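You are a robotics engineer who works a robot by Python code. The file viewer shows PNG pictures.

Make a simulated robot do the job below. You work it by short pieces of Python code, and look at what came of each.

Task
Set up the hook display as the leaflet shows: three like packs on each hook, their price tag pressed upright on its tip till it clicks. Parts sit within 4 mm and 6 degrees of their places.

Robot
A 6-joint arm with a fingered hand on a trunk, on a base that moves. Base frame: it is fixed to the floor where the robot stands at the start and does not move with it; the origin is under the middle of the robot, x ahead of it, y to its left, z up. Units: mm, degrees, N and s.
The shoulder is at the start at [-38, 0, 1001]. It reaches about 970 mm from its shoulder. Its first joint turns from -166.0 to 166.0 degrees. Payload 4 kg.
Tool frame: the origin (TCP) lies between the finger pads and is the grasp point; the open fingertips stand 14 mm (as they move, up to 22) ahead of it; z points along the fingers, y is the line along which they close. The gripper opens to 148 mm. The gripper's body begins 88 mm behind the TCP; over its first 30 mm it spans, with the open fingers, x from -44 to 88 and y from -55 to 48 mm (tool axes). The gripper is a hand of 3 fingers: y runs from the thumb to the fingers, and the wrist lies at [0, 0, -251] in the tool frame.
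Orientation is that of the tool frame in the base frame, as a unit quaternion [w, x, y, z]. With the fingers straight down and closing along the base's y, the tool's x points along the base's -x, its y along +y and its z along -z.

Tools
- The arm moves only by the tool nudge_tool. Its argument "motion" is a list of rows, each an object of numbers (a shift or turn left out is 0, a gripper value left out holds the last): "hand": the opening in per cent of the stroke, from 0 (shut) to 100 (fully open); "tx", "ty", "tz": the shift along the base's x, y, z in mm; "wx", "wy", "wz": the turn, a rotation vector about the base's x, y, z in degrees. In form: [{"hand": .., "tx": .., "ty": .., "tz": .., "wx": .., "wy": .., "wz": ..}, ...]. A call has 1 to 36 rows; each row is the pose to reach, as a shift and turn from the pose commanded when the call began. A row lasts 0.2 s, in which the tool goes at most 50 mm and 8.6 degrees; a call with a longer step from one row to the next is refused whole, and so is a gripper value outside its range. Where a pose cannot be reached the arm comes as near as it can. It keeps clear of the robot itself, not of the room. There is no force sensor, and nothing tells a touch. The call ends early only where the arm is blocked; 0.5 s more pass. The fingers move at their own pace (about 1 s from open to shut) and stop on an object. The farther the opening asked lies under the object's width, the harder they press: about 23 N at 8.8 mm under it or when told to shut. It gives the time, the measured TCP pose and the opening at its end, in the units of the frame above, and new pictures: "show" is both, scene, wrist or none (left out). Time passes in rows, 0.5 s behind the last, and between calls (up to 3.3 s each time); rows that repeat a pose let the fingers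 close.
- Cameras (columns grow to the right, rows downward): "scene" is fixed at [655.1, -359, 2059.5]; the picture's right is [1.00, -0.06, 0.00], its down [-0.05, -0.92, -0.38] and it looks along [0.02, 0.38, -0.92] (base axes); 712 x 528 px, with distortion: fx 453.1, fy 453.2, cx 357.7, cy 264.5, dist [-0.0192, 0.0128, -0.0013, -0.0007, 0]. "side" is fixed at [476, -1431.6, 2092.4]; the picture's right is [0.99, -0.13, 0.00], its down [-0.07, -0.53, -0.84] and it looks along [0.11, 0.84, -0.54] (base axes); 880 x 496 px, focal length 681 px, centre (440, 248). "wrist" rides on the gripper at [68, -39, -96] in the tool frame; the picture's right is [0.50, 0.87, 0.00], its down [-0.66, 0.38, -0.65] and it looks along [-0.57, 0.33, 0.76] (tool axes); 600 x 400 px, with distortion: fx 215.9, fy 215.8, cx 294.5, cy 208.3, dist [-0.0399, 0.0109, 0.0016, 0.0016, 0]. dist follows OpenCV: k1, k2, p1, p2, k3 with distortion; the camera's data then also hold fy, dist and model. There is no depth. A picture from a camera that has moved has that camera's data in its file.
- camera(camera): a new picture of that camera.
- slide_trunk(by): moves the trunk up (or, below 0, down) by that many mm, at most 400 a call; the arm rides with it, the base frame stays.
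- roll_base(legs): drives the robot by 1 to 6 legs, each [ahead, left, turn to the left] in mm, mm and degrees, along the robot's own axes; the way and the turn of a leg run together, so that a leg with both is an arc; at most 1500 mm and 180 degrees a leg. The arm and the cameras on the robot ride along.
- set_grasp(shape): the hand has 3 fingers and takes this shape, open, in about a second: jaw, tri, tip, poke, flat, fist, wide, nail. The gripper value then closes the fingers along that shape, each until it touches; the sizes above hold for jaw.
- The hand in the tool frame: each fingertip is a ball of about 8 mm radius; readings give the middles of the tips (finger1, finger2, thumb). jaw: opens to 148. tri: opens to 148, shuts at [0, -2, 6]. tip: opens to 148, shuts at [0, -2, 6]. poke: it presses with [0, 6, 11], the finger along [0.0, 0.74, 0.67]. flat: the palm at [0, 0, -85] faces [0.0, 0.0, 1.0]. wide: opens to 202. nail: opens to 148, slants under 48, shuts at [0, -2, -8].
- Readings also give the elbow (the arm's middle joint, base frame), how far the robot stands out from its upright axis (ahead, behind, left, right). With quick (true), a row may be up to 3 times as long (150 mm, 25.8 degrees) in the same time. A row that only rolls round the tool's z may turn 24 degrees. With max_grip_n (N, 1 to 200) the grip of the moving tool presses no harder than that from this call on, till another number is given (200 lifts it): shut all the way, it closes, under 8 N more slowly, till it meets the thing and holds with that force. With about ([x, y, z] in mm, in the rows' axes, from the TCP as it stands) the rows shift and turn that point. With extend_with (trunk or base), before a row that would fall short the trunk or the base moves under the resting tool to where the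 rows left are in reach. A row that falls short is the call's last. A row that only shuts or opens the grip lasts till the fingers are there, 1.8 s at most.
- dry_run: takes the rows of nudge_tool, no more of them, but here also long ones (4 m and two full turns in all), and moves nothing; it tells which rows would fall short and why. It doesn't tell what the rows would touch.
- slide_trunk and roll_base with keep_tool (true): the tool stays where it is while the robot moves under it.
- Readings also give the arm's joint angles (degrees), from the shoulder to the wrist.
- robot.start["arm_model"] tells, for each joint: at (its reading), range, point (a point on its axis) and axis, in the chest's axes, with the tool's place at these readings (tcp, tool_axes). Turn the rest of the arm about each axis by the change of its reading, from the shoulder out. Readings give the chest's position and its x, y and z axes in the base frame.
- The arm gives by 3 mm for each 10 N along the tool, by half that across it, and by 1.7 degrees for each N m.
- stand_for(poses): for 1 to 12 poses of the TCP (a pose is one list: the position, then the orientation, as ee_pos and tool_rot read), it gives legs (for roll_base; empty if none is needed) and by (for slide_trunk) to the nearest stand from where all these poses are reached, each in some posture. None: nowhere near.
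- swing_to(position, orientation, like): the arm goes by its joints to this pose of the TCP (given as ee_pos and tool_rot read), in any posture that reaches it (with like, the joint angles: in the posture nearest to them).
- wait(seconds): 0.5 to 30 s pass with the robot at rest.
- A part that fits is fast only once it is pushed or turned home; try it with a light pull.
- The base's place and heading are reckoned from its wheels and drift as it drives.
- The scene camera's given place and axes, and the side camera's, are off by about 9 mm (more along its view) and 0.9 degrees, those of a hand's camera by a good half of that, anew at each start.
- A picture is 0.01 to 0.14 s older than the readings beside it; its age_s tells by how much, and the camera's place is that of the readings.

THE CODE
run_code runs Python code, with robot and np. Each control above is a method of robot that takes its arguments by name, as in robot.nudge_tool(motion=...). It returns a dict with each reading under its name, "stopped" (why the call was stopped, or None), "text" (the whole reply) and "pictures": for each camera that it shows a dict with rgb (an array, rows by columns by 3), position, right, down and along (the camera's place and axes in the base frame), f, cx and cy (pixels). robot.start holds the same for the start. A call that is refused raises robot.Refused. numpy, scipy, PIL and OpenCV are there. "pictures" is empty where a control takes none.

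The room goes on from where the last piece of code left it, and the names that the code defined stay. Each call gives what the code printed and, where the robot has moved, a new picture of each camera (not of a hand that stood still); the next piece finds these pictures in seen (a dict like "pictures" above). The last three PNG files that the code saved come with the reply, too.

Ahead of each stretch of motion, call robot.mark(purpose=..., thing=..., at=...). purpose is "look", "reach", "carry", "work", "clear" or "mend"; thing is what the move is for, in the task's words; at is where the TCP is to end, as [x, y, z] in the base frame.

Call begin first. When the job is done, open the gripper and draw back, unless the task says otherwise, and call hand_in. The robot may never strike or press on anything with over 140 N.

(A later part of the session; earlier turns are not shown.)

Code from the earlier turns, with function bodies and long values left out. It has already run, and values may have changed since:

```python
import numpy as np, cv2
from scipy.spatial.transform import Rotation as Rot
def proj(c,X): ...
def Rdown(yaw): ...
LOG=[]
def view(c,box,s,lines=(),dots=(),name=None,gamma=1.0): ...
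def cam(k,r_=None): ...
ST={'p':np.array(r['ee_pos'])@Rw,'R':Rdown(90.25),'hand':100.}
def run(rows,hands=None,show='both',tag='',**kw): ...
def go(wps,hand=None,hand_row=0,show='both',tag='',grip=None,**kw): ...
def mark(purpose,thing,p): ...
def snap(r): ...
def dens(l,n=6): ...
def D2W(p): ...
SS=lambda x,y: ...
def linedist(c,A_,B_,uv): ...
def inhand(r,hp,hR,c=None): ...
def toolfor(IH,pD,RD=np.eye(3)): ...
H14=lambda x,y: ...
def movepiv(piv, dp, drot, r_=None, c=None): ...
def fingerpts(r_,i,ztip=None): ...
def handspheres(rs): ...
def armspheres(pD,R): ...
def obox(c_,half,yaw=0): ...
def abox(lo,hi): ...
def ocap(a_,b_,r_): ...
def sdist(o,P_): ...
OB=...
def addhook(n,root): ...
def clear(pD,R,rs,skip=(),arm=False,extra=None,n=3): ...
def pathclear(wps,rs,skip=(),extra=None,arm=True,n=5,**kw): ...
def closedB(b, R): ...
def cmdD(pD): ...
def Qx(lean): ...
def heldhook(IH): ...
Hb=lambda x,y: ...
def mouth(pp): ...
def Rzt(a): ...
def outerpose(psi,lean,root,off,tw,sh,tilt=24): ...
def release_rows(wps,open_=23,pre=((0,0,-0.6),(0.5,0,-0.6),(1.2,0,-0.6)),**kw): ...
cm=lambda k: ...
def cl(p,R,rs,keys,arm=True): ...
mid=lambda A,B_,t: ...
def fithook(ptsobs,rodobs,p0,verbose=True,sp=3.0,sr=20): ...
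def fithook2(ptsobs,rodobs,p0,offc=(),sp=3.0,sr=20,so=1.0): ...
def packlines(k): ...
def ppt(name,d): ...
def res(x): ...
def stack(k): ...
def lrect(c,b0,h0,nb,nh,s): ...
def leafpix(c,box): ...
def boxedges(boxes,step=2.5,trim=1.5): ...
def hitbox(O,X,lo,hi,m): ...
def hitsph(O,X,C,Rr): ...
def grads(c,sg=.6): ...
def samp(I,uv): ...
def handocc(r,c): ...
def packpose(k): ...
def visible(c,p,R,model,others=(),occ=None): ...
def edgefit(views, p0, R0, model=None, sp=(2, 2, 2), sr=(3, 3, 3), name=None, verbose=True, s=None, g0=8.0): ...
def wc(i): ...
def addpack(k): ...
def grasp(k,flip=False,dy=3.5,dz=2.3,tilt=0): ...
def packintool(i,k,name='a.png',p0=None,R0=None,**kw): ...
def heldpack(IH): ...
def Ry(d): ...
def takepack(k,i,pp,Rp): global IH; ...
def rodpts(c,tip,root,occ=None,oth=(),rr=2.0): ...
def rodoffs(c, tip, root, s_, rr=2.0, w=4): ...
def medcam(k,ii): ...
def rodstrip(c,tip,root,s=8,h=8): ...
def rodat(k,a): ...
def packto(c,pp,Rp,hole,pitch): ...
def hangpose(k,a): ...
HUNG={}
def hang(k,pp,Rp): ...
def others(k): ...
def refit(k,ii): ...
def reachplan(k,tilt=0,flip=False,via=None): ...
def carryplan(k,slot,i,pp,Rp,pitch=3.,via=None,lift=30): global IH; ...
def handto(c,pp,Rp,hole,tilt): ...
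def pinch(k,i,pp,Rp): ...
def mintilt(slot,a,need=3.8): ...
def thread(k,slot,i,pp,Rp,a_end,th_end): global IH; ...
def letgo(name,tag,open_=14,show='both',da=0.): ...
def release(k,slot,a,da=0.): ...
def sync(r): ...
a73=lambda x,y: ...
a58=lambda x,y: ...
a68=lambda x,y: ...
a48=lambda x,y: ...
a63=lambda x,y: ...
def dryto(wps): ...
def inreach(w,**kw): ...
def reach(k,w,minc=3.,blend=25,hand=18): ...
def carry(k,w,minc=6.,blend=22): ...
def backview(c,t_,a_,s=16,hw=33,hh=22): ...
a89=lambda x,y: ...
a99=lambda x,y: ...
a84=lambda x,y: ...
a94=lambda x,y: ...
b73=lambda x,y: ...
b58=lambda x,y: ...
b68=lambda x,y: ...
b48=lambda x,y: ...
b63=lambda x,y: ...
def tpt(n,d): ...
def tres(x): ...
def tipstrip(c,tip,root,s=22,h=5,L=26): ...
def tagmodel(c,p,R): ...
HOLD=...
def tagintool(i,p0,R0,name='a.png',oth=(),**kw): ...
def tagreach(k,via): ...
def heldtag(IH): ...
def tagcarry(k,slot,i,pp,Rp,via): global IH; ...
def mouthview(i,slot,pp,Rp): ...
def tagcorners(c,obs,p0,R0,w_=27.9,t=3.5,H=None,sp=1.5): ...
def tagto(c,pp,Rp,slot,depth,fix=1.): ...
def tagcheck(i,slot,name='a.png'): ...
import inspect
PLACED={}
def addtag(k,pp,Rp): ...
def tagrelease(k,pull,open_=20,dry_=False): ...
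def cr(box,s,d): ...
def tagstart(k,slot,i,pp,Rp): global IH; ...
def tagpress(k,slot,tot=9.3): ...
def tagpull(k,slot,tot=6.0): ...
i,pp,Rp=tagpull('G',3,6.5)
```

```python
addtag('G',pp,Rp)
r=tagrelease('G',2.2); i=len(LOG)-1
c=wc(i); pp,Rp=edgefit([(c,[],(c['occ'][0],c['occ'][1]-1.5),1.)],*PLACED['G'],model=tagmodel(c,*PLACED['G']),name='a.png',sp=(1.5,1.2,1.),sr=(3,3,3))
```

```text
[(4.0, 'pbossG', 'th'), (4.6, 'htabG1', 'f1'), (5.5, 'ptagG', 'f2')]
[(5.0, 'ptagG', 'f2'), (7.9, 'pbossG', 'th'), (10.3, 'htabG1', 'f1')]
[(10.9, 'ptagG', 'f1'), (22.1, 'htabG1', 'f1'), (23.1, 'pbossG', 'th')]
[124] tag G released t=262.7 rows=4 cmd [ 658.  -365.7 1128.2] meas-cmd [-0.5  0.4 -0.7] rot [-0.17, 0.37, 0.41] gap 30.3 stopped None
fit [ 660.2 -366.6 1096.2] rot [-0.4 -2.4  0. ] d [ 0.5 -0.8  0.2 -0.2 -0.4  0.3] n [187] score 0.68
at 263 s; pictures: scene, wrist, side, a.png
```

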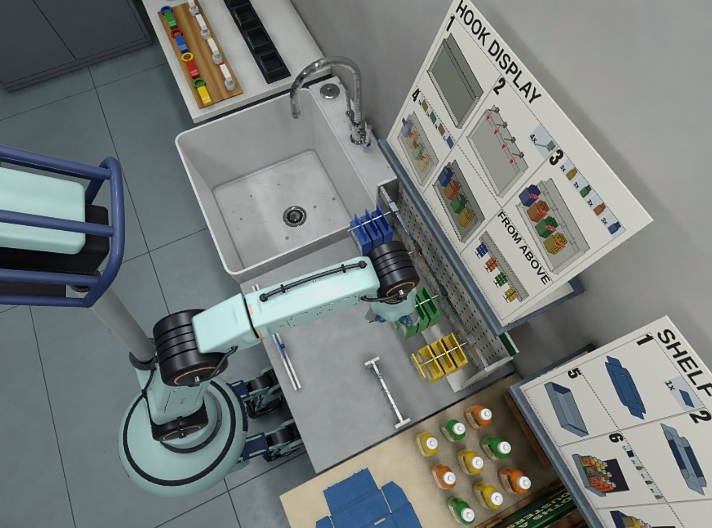

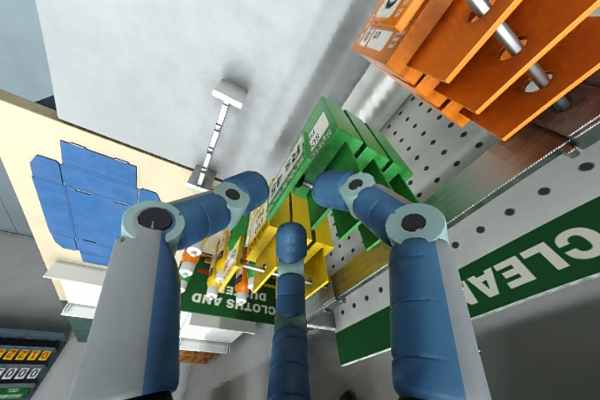

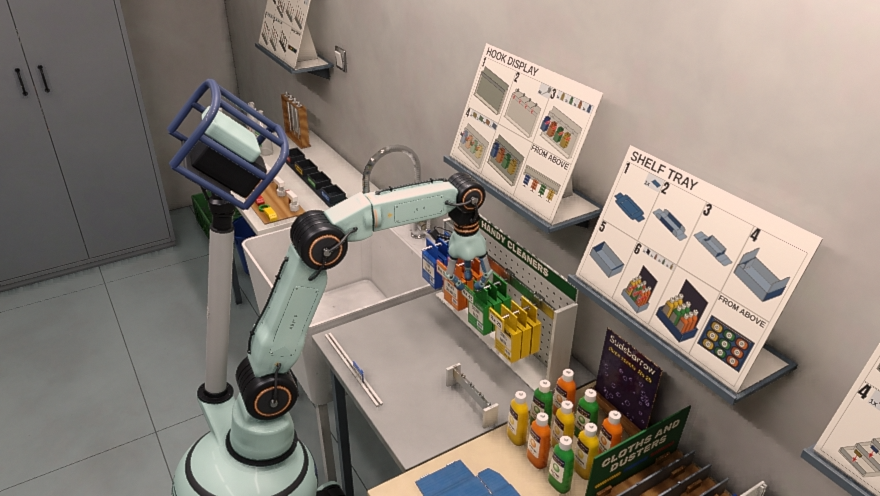

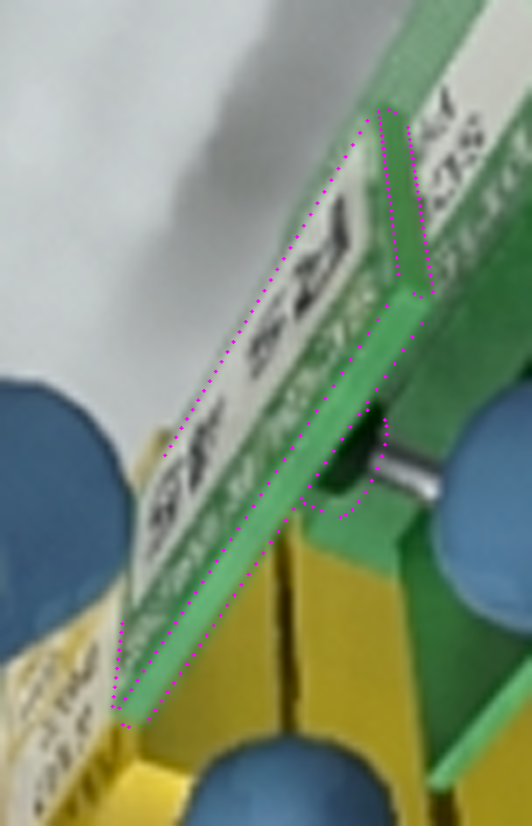

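```python
addtag('G',pp,Rp)
i,pp,Rp=tagreach('B',[(612,-354,1126),(441,-268,975)])
```

```text
([(4.9, 'holder', 'f1', 13), (4.9, 'ptagG', 'f2', 1), (5.7, 'tagB', 'f1', 12), (11.9, 'bossB', 'f2', 13), (12.1, 'table', 'f1', 13)], 14)
[125] at tag B t=266.0 rows=14 cmd [ 392.5 -258.8  874.2] meas-cmd [-0.9 -0.1  0.6] rot [-0.03, 0.25, 0.08] gap 40.4 stopped None
fit [ 395.7 -256.5  872.7] rot [0.  2.9 0.3] d [ 0.6  0.1  0.3  0.1 -0.9  0.2] n [149] score 0.70
 tool-cmd [-0.8  0.9 -0.7] peg 9 tag in tool [-0.8 -0.3  7. ] rel rot [0.2 2.6 0.4] tips in tag [[15.5, 25.3, 1.9], [14.1, -24.1, 1.0], [-29.2, 0.5, -0.4]]
at 266 s; pictures: scene, wrist, side, a.png
```

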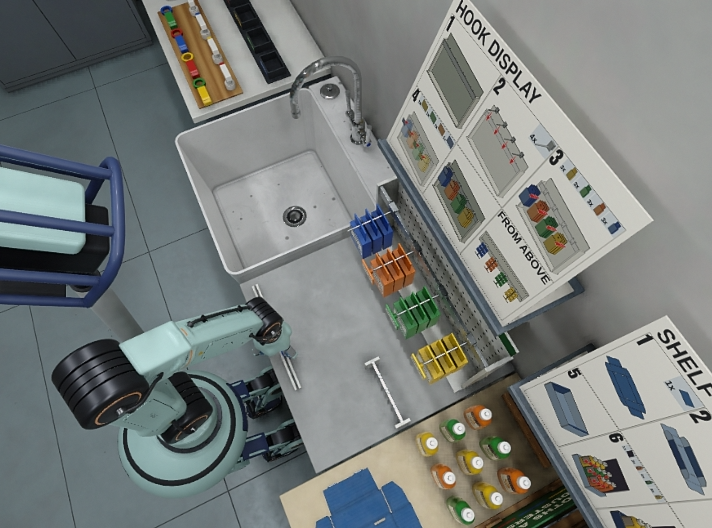

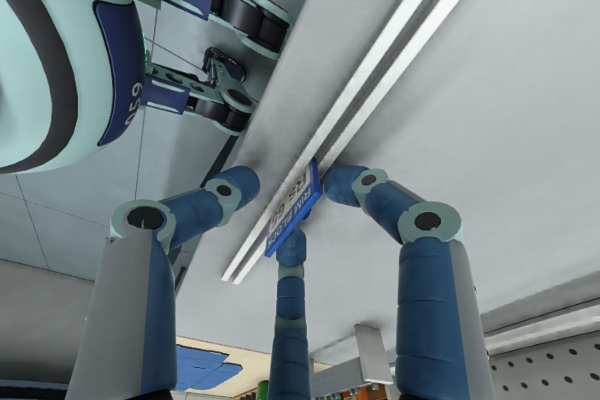

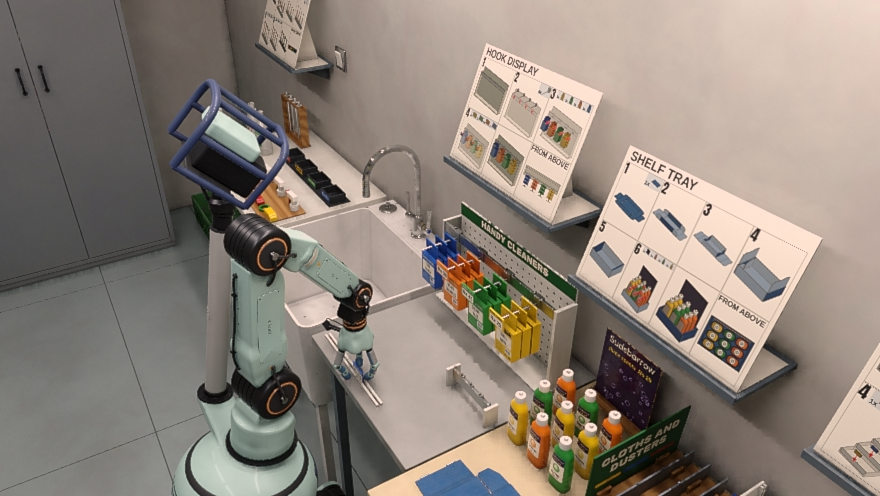

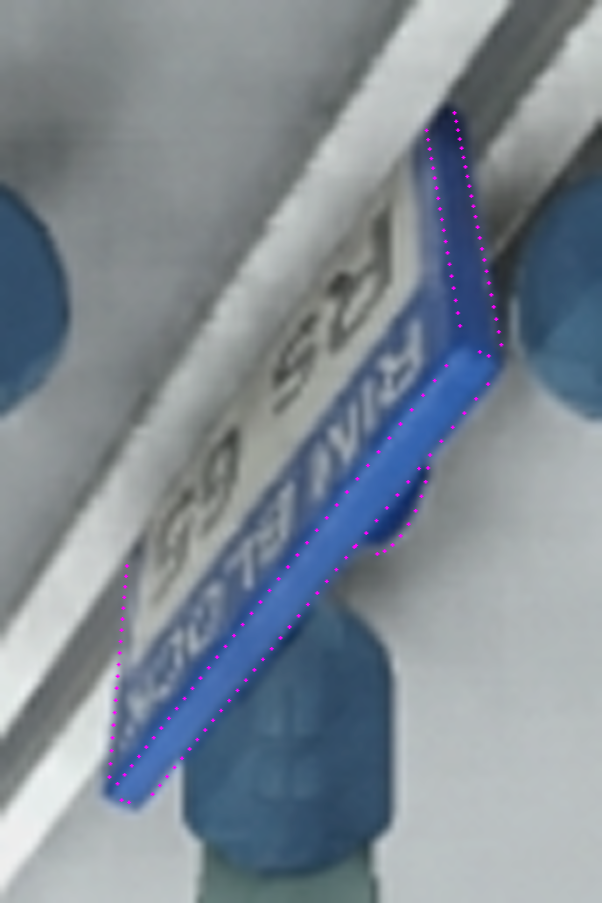

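```python
r=run([(ST['p'],ST['R'])],[0],tag='grip tag B',max_grip_n=20); i=len(LOG)-1
pp,Rp=tagintool(i,pp,Ry(0),oth=HOLD,sp=(1.5,1.2,1.),sr=(1.5,4,2)); print(r['fingertips'])
```

```text
[126] grip tag B t=267.7 rows=1 cmd [ 392.5 -258.8  874.2] meas-cmd [-0.4 -0.2  0.5] rot [-0.03, 0.25, 0.08] gap 6.2 stopped None
fit [ 395.6 -255.6  872.4] rot [-0.4 -1.6  0.3] d [-0.1  0.8 -0.3 -0.4 -1.6  0.3] n [130] score 0.72
 tool-cmd [-0.3  0.9 -0.6] peg 11 tag in tool [-0.  -0.8  7.4] rel rot [-0.3 -1.9  0.4] tips in tag [[6.6, 11.0, 1.2], [6.9, -10.1, 1.7], [-8.2, -0.5, 1.4]]
[[11.0, 5.7, 6.0], [-10.1, 6.1, 5.4], [-0.6, -9.1, 6.3]]
at 268 s; pictures: scene, wrist, side, a.png
```

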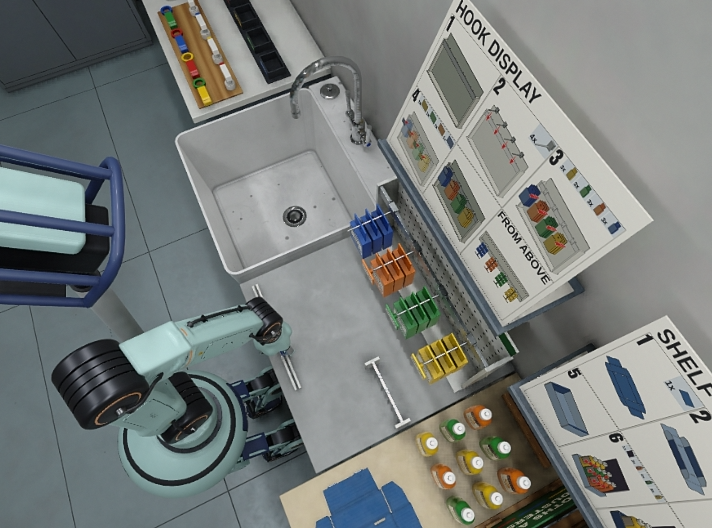

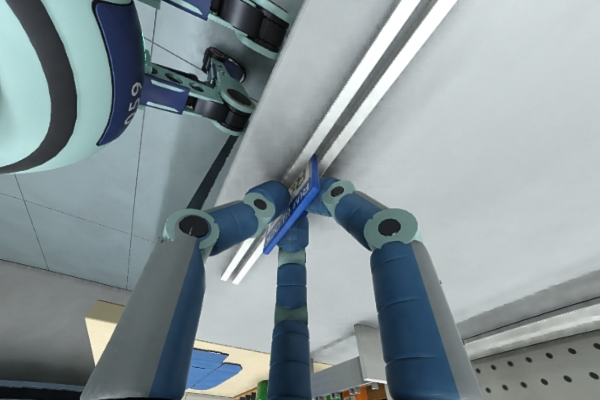

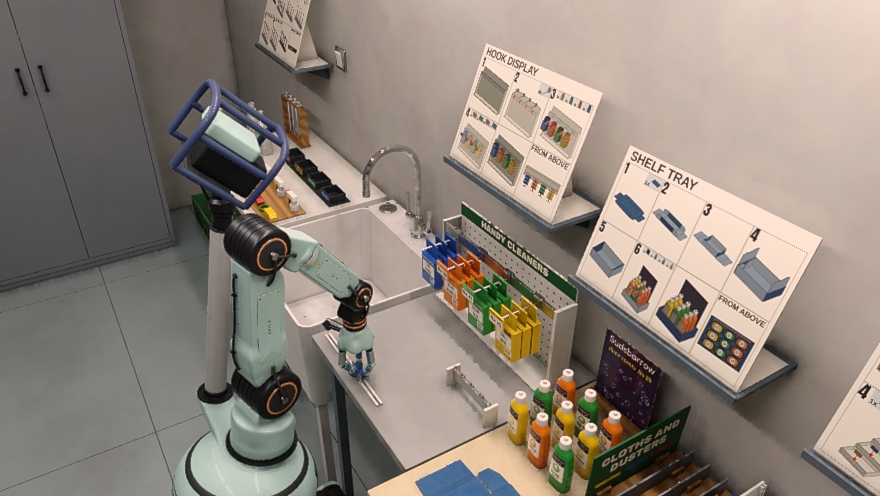

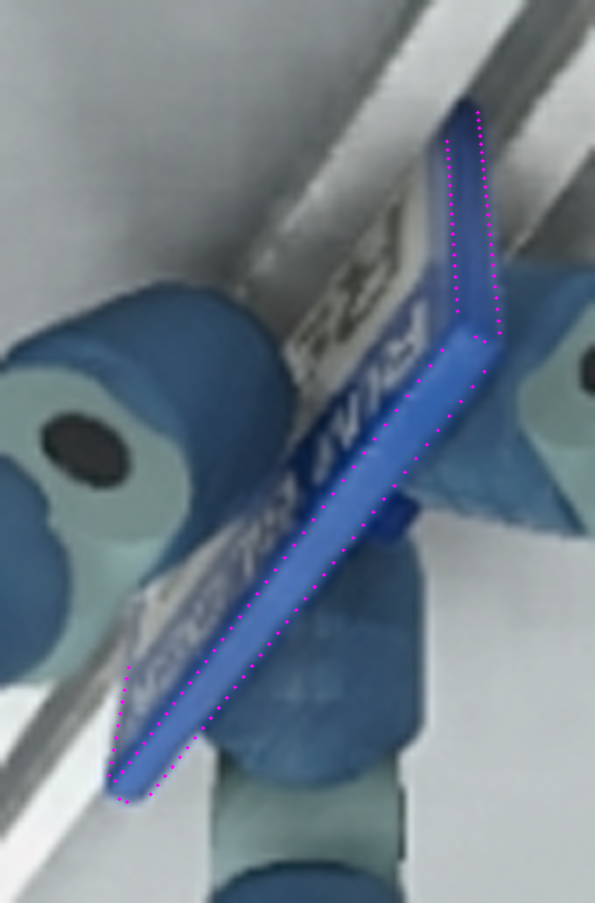

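```python
i,pp,Rp=tagcarry('B',1,i,pp,Ry(4.5)@Rp,[(455,-228,975)])
mouthview(i,1,pp,Rp)
```

```text
([(6.6, 'rodD1', 'held', 12), (28.4, 'htabB2', 'f1', 12), (39.5, 'ptagO', 'f2', 10), (40.8, 'hbodyB2', 'held', 12), (56.8, 'htabB1', 'f1', 12)], 13)
[127] tag B before tip t=270.8 rows=13 cmd [ 638.6 -128.6 1097.5] meas-cmd [-0.2 -1.6 -0.4] rot [-0.0, 0.49, 0.41] gap 6.2 stopped None
[[9.9, 5.4, 4.3], [-9.0, 6.9, 5.5], [0.0, -7.7, 5.5]]
fit [ 642.2 -127.8 1094.8] rot [ 0.7 -0.7 -0.8] d [ 0.2 -0.1  0.3  0.8 -0.3 -1.2] n [139] score 0.70
 tool-cmd [-0.8 -0.5 -1.6] peg 14 tag in tool [-0.2 -0.6  7.2] rel rot [ 0.5  2.3 -0.8] tips in tag [[5.8, 10.2, 3.0], [7.6, -8.7, 2.0], [-7.1, 0.1, 1.4]]
mouth-tip [-8.2 -0.8 -0.4]
at 271 s; pictures: scene, wrist, side, a.png, b.png, c.png
```

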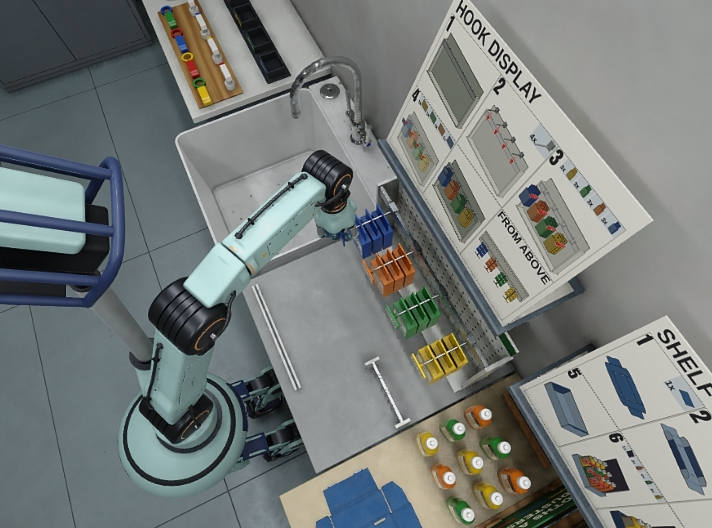

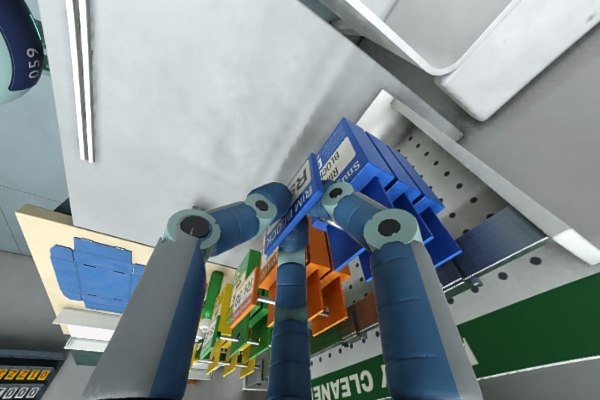

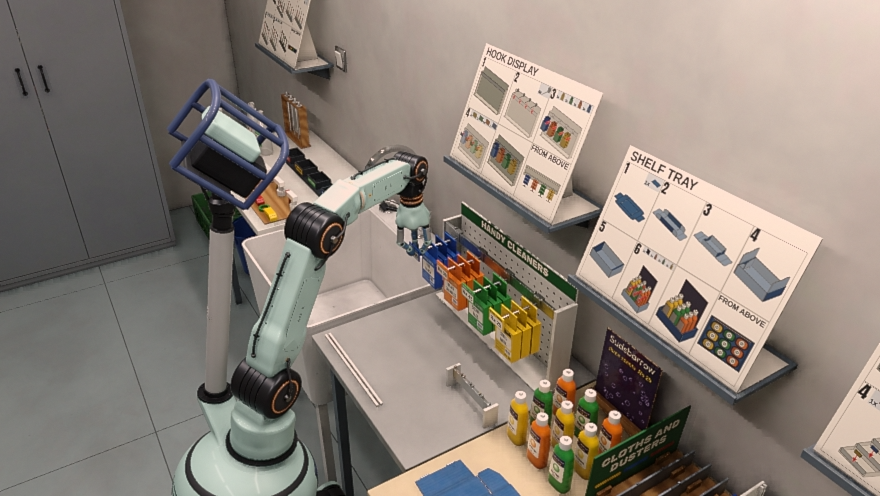

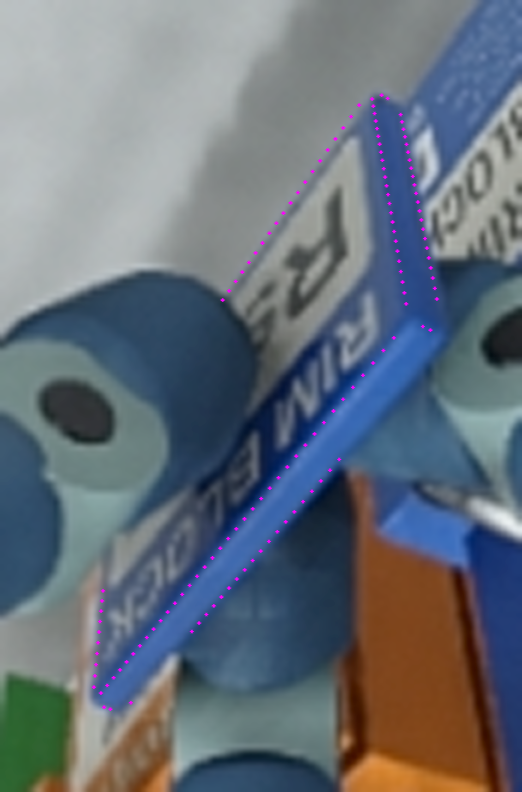

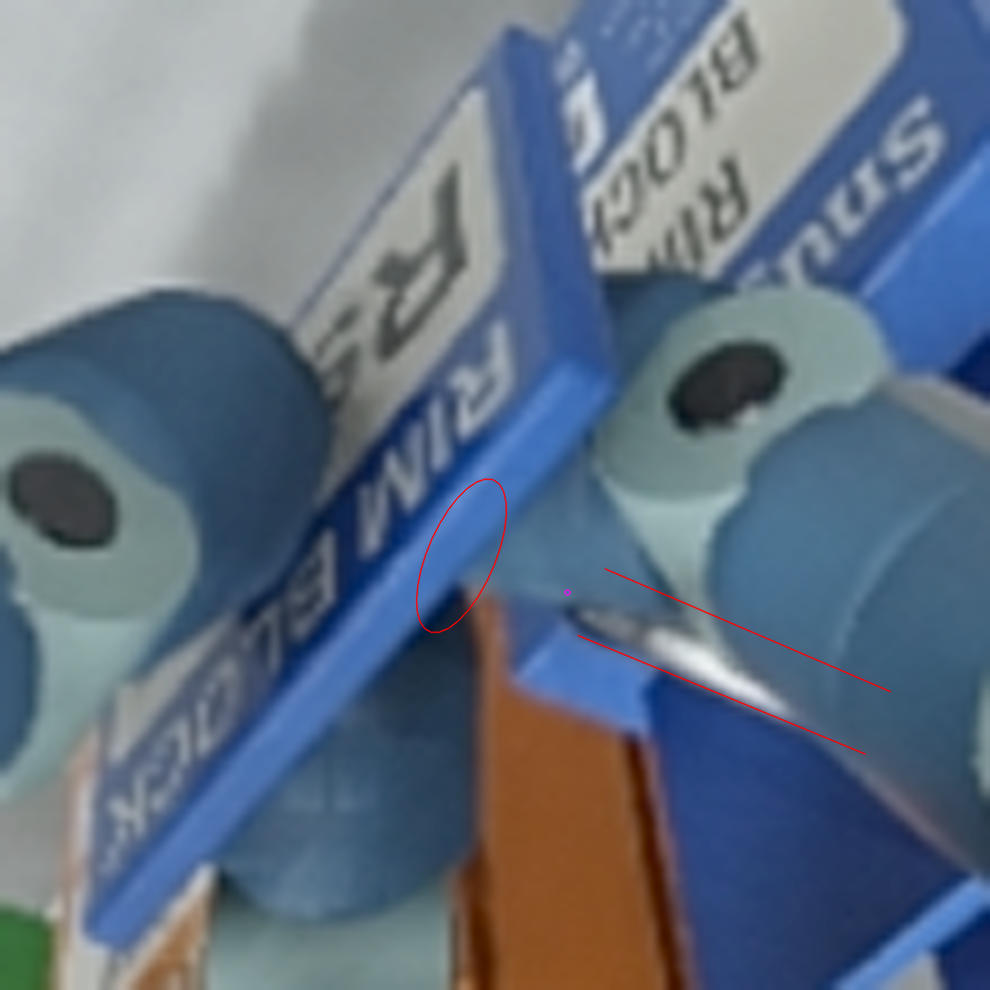

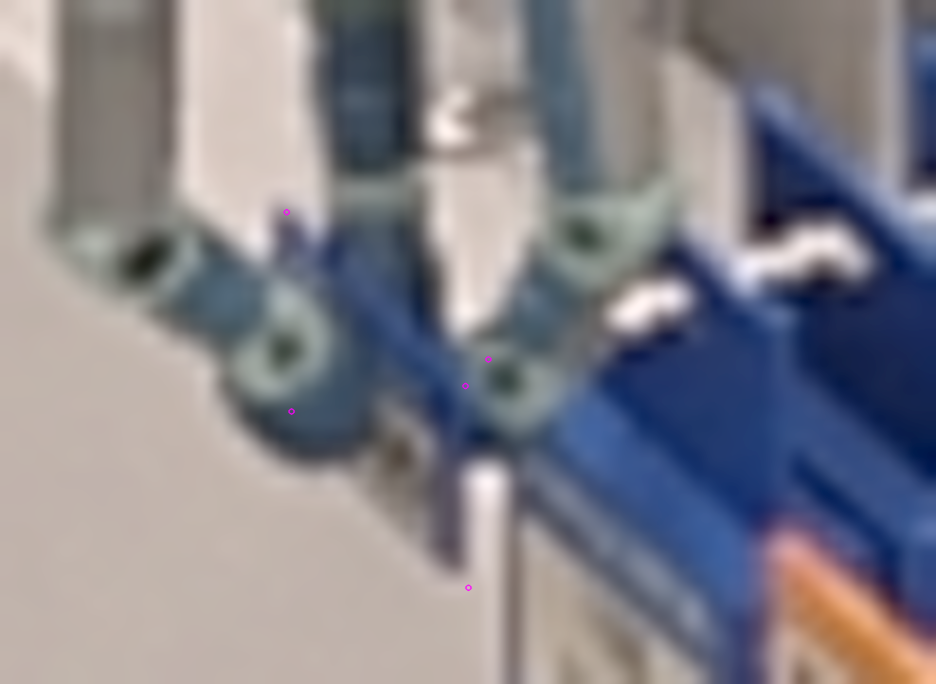

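```python
i,pp,Rp=tagstart('B',1,i,pp+[0,0.2,-0.1],Rp)
```

```text
A2 [ 651.7 -128.  1098. ] [(11.2, 'htabB2', 'f2'), (32.2, 'hbodyB2', 'f1'), (39.8, 'htabB1', 'f1')]
[128] tag B started t=272.3 rows=6 cmd [ 651.7 -128.  1098. ] meas-cmd [ 0.7  0.  -0.2] rot [0.02, 0.31, 0.05] gap 6.1 stopped None
IH [ 0.  -0.6  7.3] [ 0.5  2.3 -0.8] [[9.9, 5.4, 4.3], [-8.6, 5.7, 4.8], [0.0, -7.7, 5.5]]
fit [ 655.6 -127.3 1096.1] rot [-0.  -0.6 -0.6] d [-0.2 -0.2  0.2 -0.1  0.4 -0.4] n [137] score 0.73
 tool-cmd [-0.4 -0.4 -0.9] peg 13 tag in tool [-0.1 -0.8  7.1] rel rot [ 0.4  2.8 -1.2] tips in tag [[5.9, 10.2, 3.0], [6.6, -8.3, 2.7], [-6.9, 0.0, 1.3]]
 depth 5.2 mouth-rod [-0.2  0.8]
at 272 s; pictures: scene, wrist, side, a.png
```

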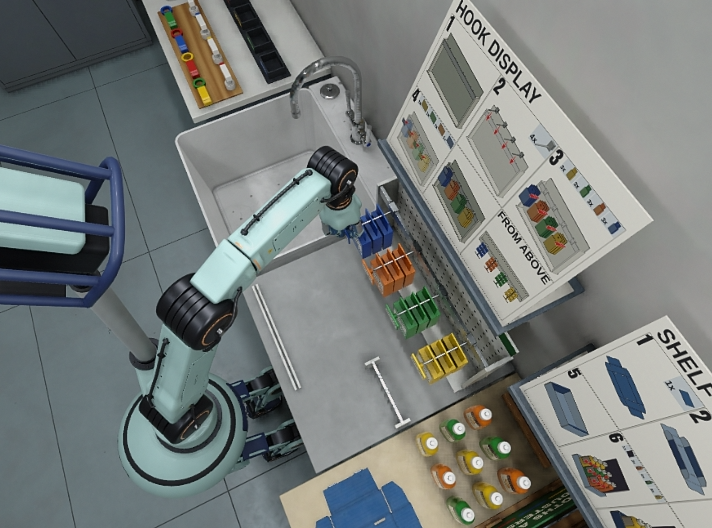

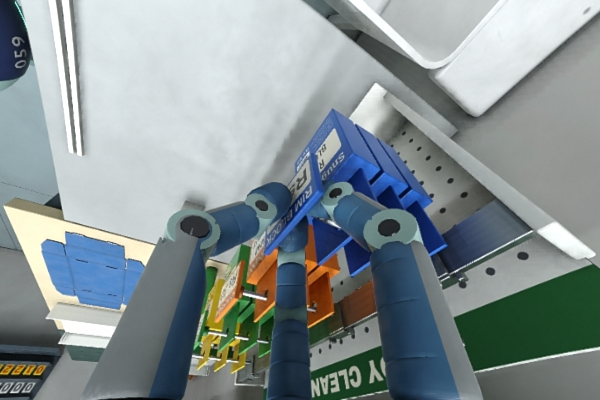

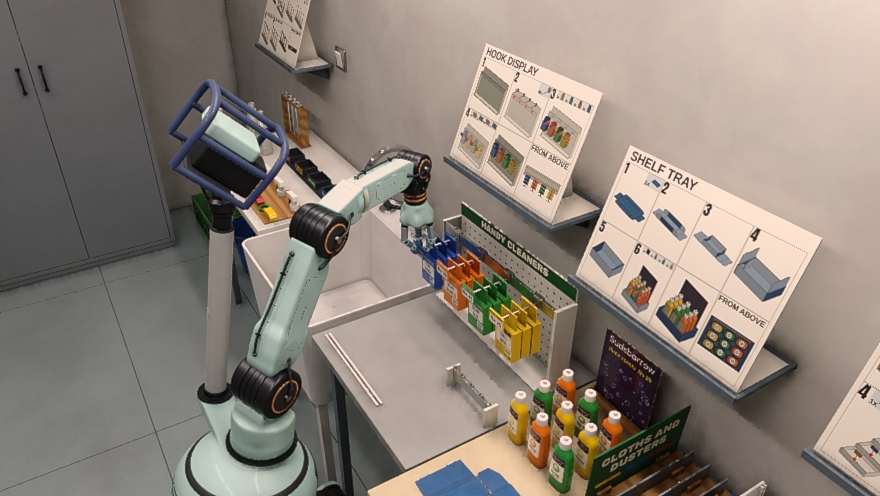

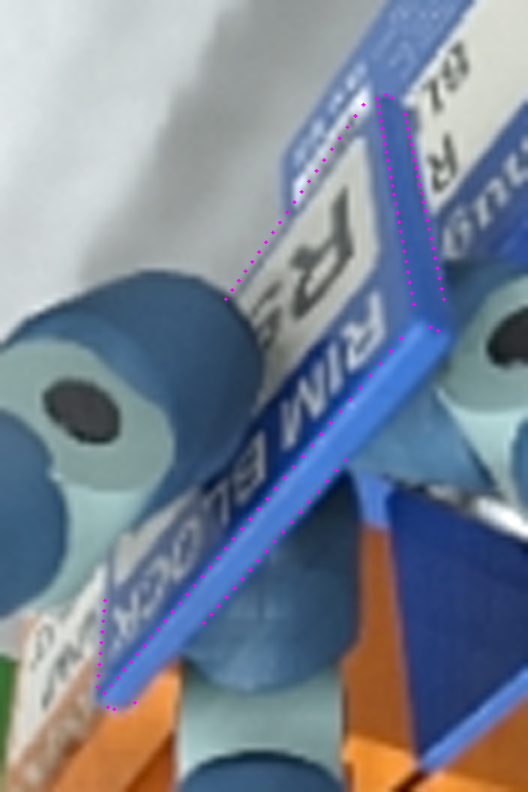

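```python
i,pp,Rp=tagpress('B',1,9.0)
```

```text
[129] tag B pressed t=273.5 rows=5 cmd [ 660.7 -128.  1098.1] meas-cmd [-2.7 -0.9 -0.4] rot [0.08, 0.63, 0.21] gap 6.5 stopped None
[[10.0, 3.5, 4.0], [-9.2, 3.9, 4.9], [-0.5, -10.0, 5.4]]
fit [ 660.6 -127.1 1096.2] rot [-0.  -2.8 -0.3] d [-1.3 -0.7  0.2 -0.1 -1.9 -0.1] n [156] score 0.72
 tool-cmd [-3.3  0.2 -1. ] peg 13 tag in tool [-0.6 -1.9  7. ] rel rot [ 0.4  0.4 -0.9] tips in tag [[5.3, 10.7, 3.0], [6.0, -8.5, 2.2], [-8.1, -0.0, 1.5]]
 depth 10.2 mouth-rod [0.  1.3]
at 274 s; pictures: scene, wrist, side, a.png
```

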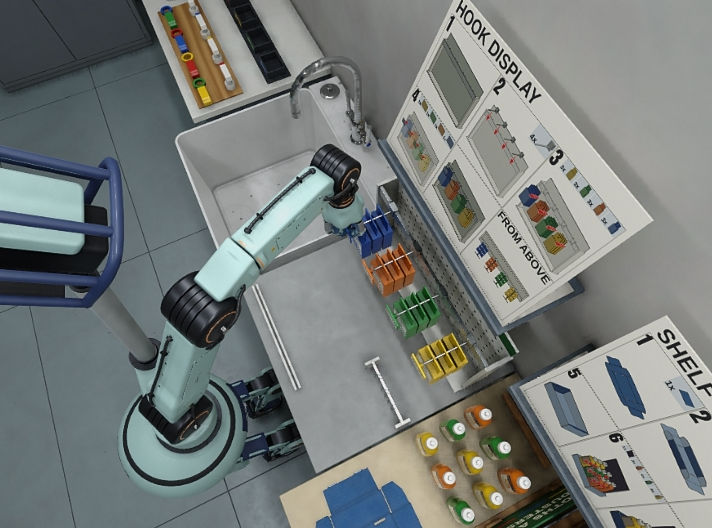

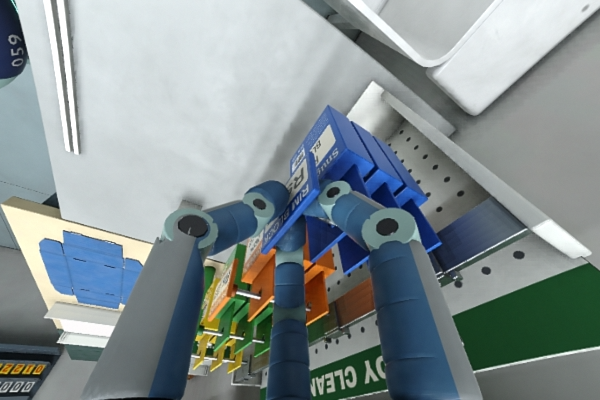

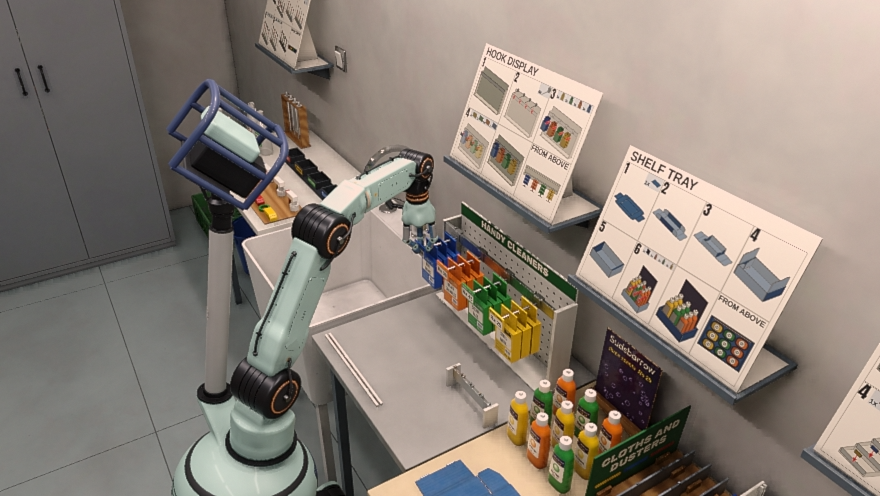

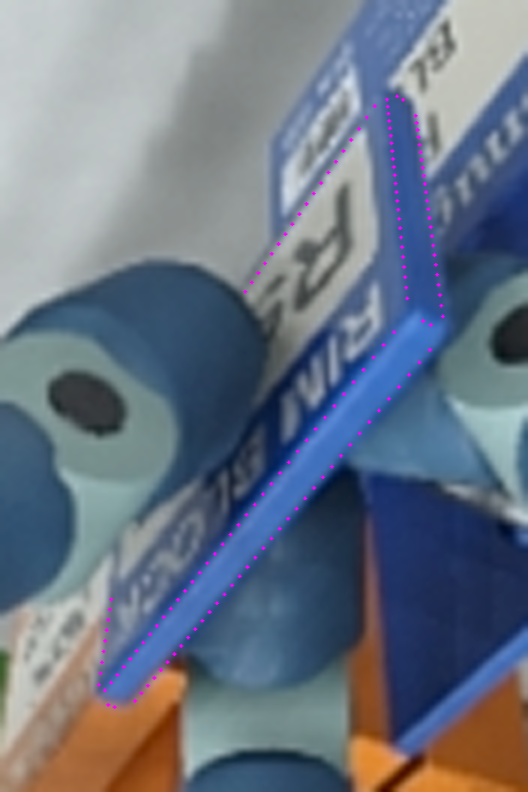

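```python
i,pp,Rp=tagpull('B',1,6.3)
```

```text
[130] tag B light pull t=274.2 rows=3 cmd [ 654.4 -128.  1098. ] meas-cmd [ 2.5 -1.2  0.9] rot [0.02, 0.31, 0.15] gap 6.5 stopped None
[[9.8, 4.9, 5.5], [-9.1, 5.5, 5.2], [0.2, -9.2, 5.5]]
fit [ 659.8 -127.2 1096.2] rot [ 0.3 -0.6  0. ] d [-1.2 -0.1 -0.   0.3  0.4  0.2] n [148] score 0.72
 tool-cmd [ 2.1 -0.4 -0.7] peg 13 tag in tool [ 0.  -1.9  7.2] rel rot [ 0.7  2.7 -0.6] tips in tag [[6.6, 9.9, 1.9], [7.3, -9.0, 2.5], [-7.4, 0.1, 1.3]]
 depth 9.4 mouth-rod [0.  0.8]
at 274 s; pictures: scene, wrist, side, a.png
```

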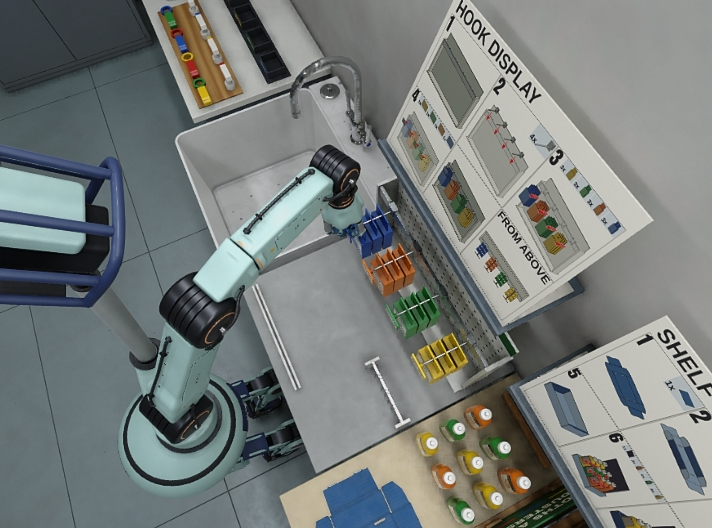

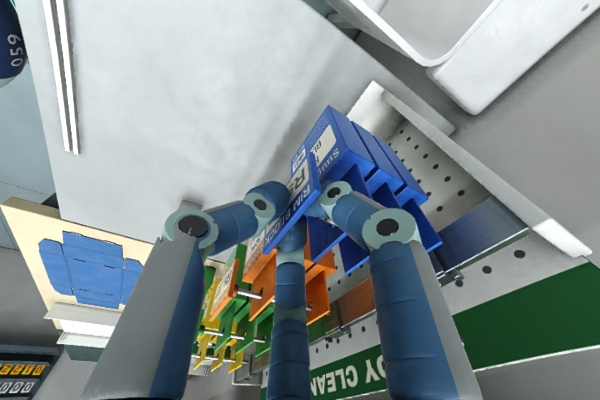

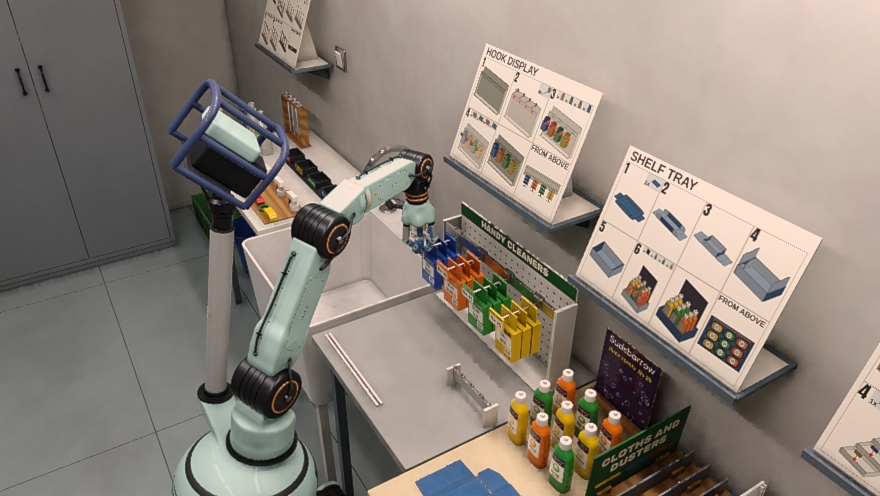

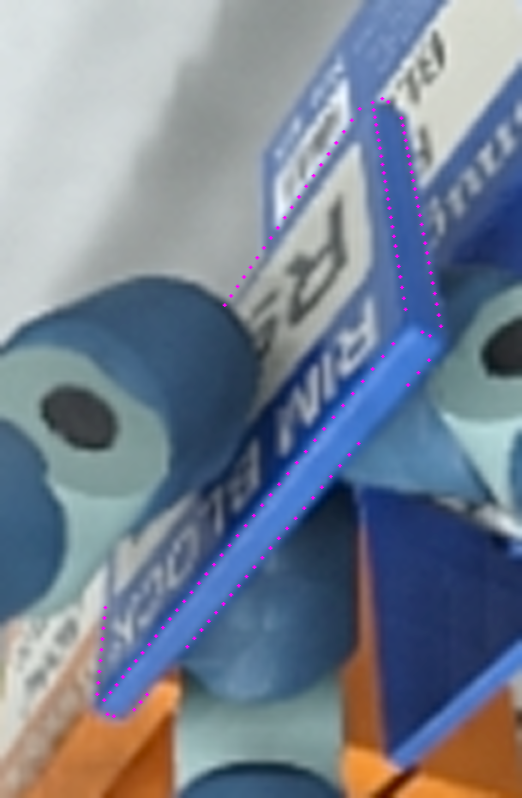

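```python
addtag('B',pp,Rp)
r=tagrelease('B',2.3); i=len(LOG)-1
c=wc(i); pp,Rp=edgefit([(c,[],(c['occ'][0],c['occ'][1]-1.5),1.)],*PLACED['B'],model=tagmodel(c,*PLACED['B']),name='a.png',sp=(1.5,1.2,1.),sr=(3,3,3)); addtag('B',pp,Rp)
```

```text
[(4.2, 'ptagB', 'f1'), (4.8, 'pbossB', 'f2'), (5.9, 'htabB2', 'f2')]
[(3.6, 'ptagB', 'f1'), (9.1, 'pbossB', 'f2'), (11.6, 'htabB2', 'f2')]
[(10.2, 'ptagB', 'f1'), (23.3, 'htabB2', 'f2'), (24.4, 'pbossB', 'th')]
[131] tag B released t=275.5 rows=4 cmd [ 656.5 -127.8 1129. ] meas-cmd [1.2 0.3 0.1] rot [0.02, 0.31, 0.15] gap 31.4 stopped None
fit [ 659.6 -127.5 1095.9] rot [ 0.3 -3.1  0.2] d [-0.2 -0.3 -0.3 -0.  -2.5  0.2] n [191] score 0.71
at 275 s; pictures: scene, wrist, side, a.png
```

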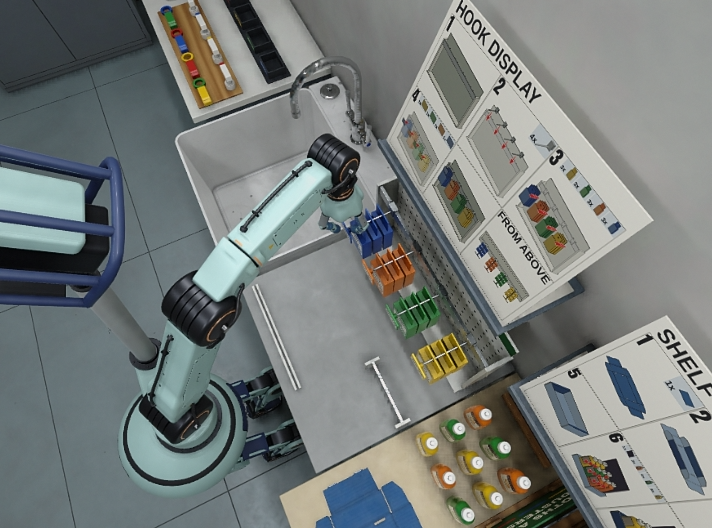

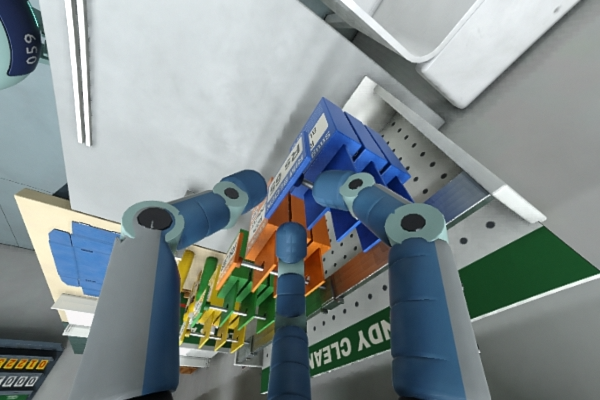

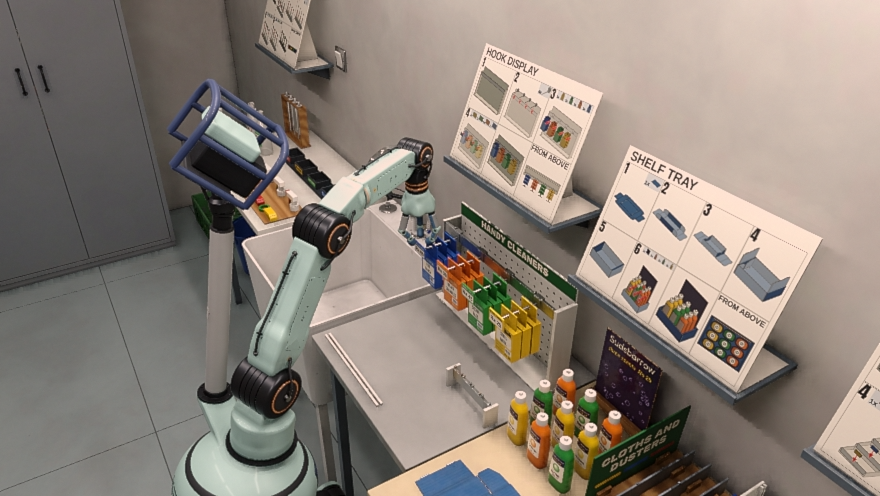

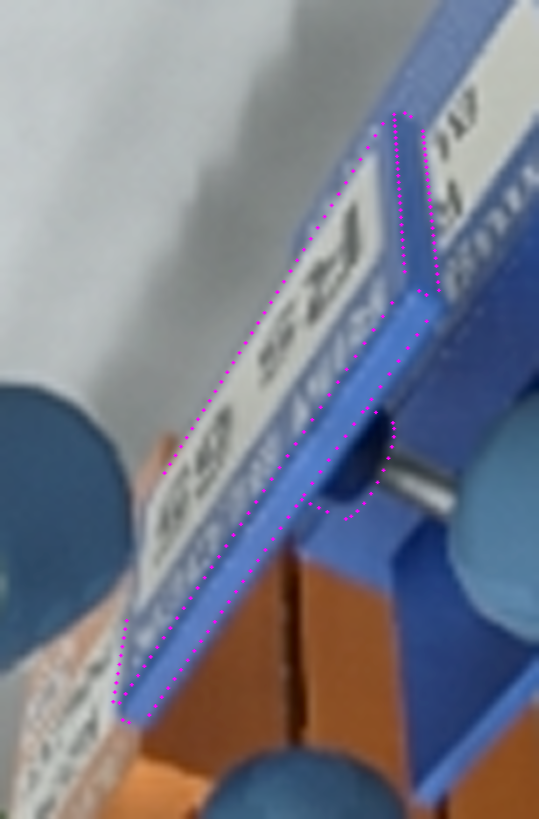

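```python
R=Rdown(0.2); pe=np.array([515.,-135.,1160.])
w=[(ST['p']+[-30,0,14],None),(pe,R)]
print(pathclear(w,[23]*3,n=3,blend=20)); assert inreach(w,blend=20)
mark('clear','hook display',pe)
r=go(w,hand=100,hand_row=2,blend=20,tag='drawn back'); i=len(LOG)-1; print(r['text'])
```

```text
([(10.9, 'ptagB', 'f1', 0), (26.4, 'pbossB', 'f2', 0), (26.6, 'htabB2', 'f2', 0)], 6)
[132] drawn back t=277.1 rows=6 cmd [ 515. -135. 1160.] meas-cmd [ 0.3 -1.8  0.9] rot [-0.03, -0.16, 0.34] gap 148.2 stopped None
clock: 277.1
ee_pos: [527.4, 78.1, 1160.9]
tool_rot: [0.001, 0.546, 0.838, 0.001]
finger_gap: 148.2
shape: jaw
fingertips: [[71.1, 40.7, 5.7], [-71.0, 41.1, 5.8], [0.3, -83.2, 6.9]]
joint angles: [-33.0, -4.1, 0.0, 83.6, -6.2, 91.0, 32.1]
elbow: [329.8, -204.6, 1366.9]
joints allow a turn about the tool's z of: [140.0, -200.0]
trunk travel left (down, up): [-150.0, 167.0]
robot x, y, heading: [288.7, -230.1, 23.3]
stands out: [392.0, 316.0, 349.0, 260.0]
chest position: [230.1, -255.7, 1007.2]
chest axes: [[0.899, 0.3917, -0.196], [-0.3994, 0.9168, 0.0], [0.1797, 0.0783, 0.9806]]
at 277 s; pictures: scene, wrist, side
```

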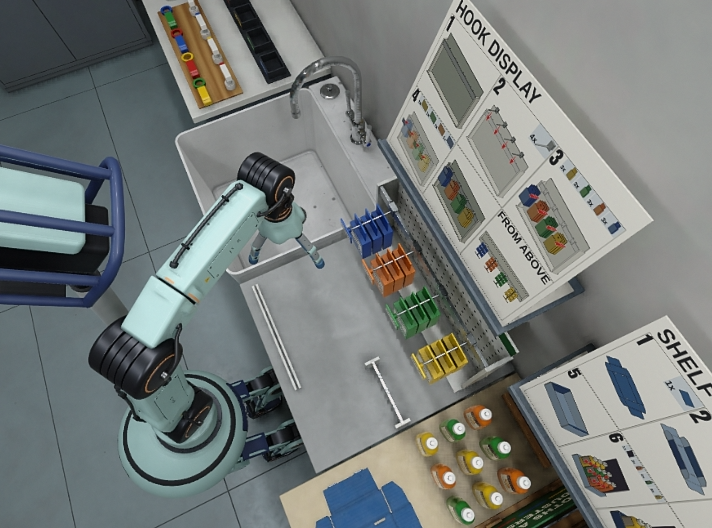

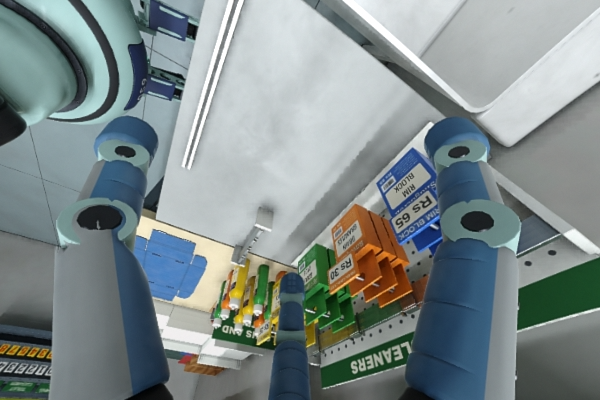

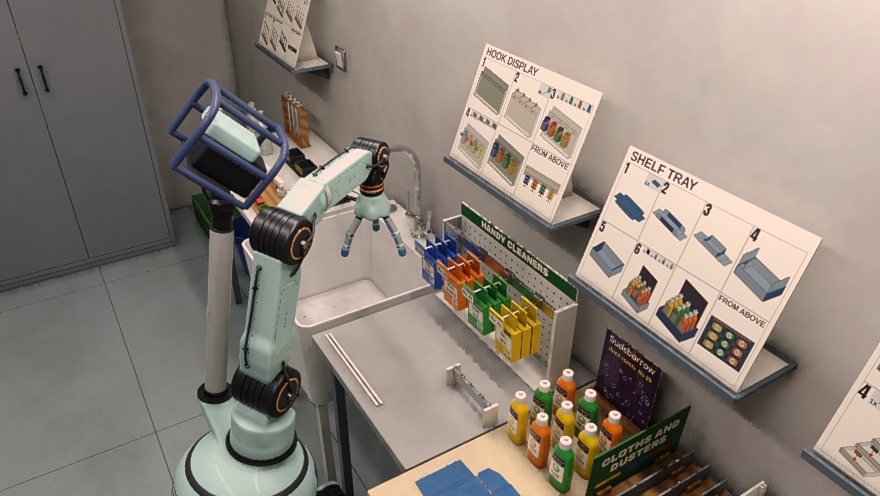

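```python
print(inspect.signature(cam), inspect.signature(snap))
for k,v in HUNG.items(): print(k,np.round(v[0],1),np.degrees(Rot.from_matrix(v[1]).as_rotvec()).round(1))
for k,v in PLACED.items(): print('tag',k,np.round(v[0],1),np.degrees(Rot.from_matrix(v[1]).as_rotvec()).round(1))
sc=seen['scene']; sd=seen['side']
view(sc,(325,170,545,400),5,name='a.png'); view(sd,(400,195,590,385),6,name='b.png')
c=wc(i)
L=[]
def boxl(p,R,h):
    C=np.array([[x,y,z] for x in (-1,1) for y in (-1,1) for z in (-1,1)])*h
    return [dens([p+R@C[a],p+R@C[b]]) for a,b in ((0,1),(1,3),(3,2),(2,0))]
for k in PLACED: L+=boxl(*PLACED[k],np.array([1.65,27.8,18.5]))
for k in ('B2','O1','G1','Y1'):
    o=OB['hbody'+k]; L+=boxl(o[1],o[3],o[2])
view(c,(280,130,460,360),5,[proj(c,l) for l in L],name='c.png')
```

```text
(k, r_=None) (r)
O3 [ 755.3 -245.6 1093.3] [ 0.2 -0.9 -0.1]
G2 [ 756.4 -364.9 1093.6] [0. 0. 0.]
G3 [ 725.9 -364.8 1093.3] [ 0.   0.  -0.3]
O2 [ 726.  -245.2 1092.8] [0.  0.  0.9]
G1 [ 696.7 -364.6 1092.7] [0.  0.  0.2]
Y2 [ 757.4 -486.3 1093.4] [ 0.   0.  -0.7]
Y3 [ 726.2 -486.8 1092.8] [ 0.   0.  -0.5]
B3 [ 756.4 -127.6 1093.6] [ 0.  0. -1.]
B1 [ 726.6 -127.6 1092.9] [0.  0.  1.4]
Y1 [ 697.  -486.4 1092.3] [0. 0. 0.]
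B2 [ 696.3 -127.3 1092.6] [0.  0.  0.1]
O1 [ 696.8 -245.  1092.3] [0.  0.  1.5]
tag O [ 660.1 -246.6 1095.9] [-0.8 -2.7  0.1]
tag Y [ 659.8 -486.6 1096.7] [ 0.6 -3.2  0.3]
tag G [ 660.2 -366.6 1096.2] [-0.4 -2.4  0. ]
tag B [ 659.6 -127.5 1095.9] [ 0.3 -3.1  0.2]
at 277 s; pictures: a.png, b.png, c.png
```

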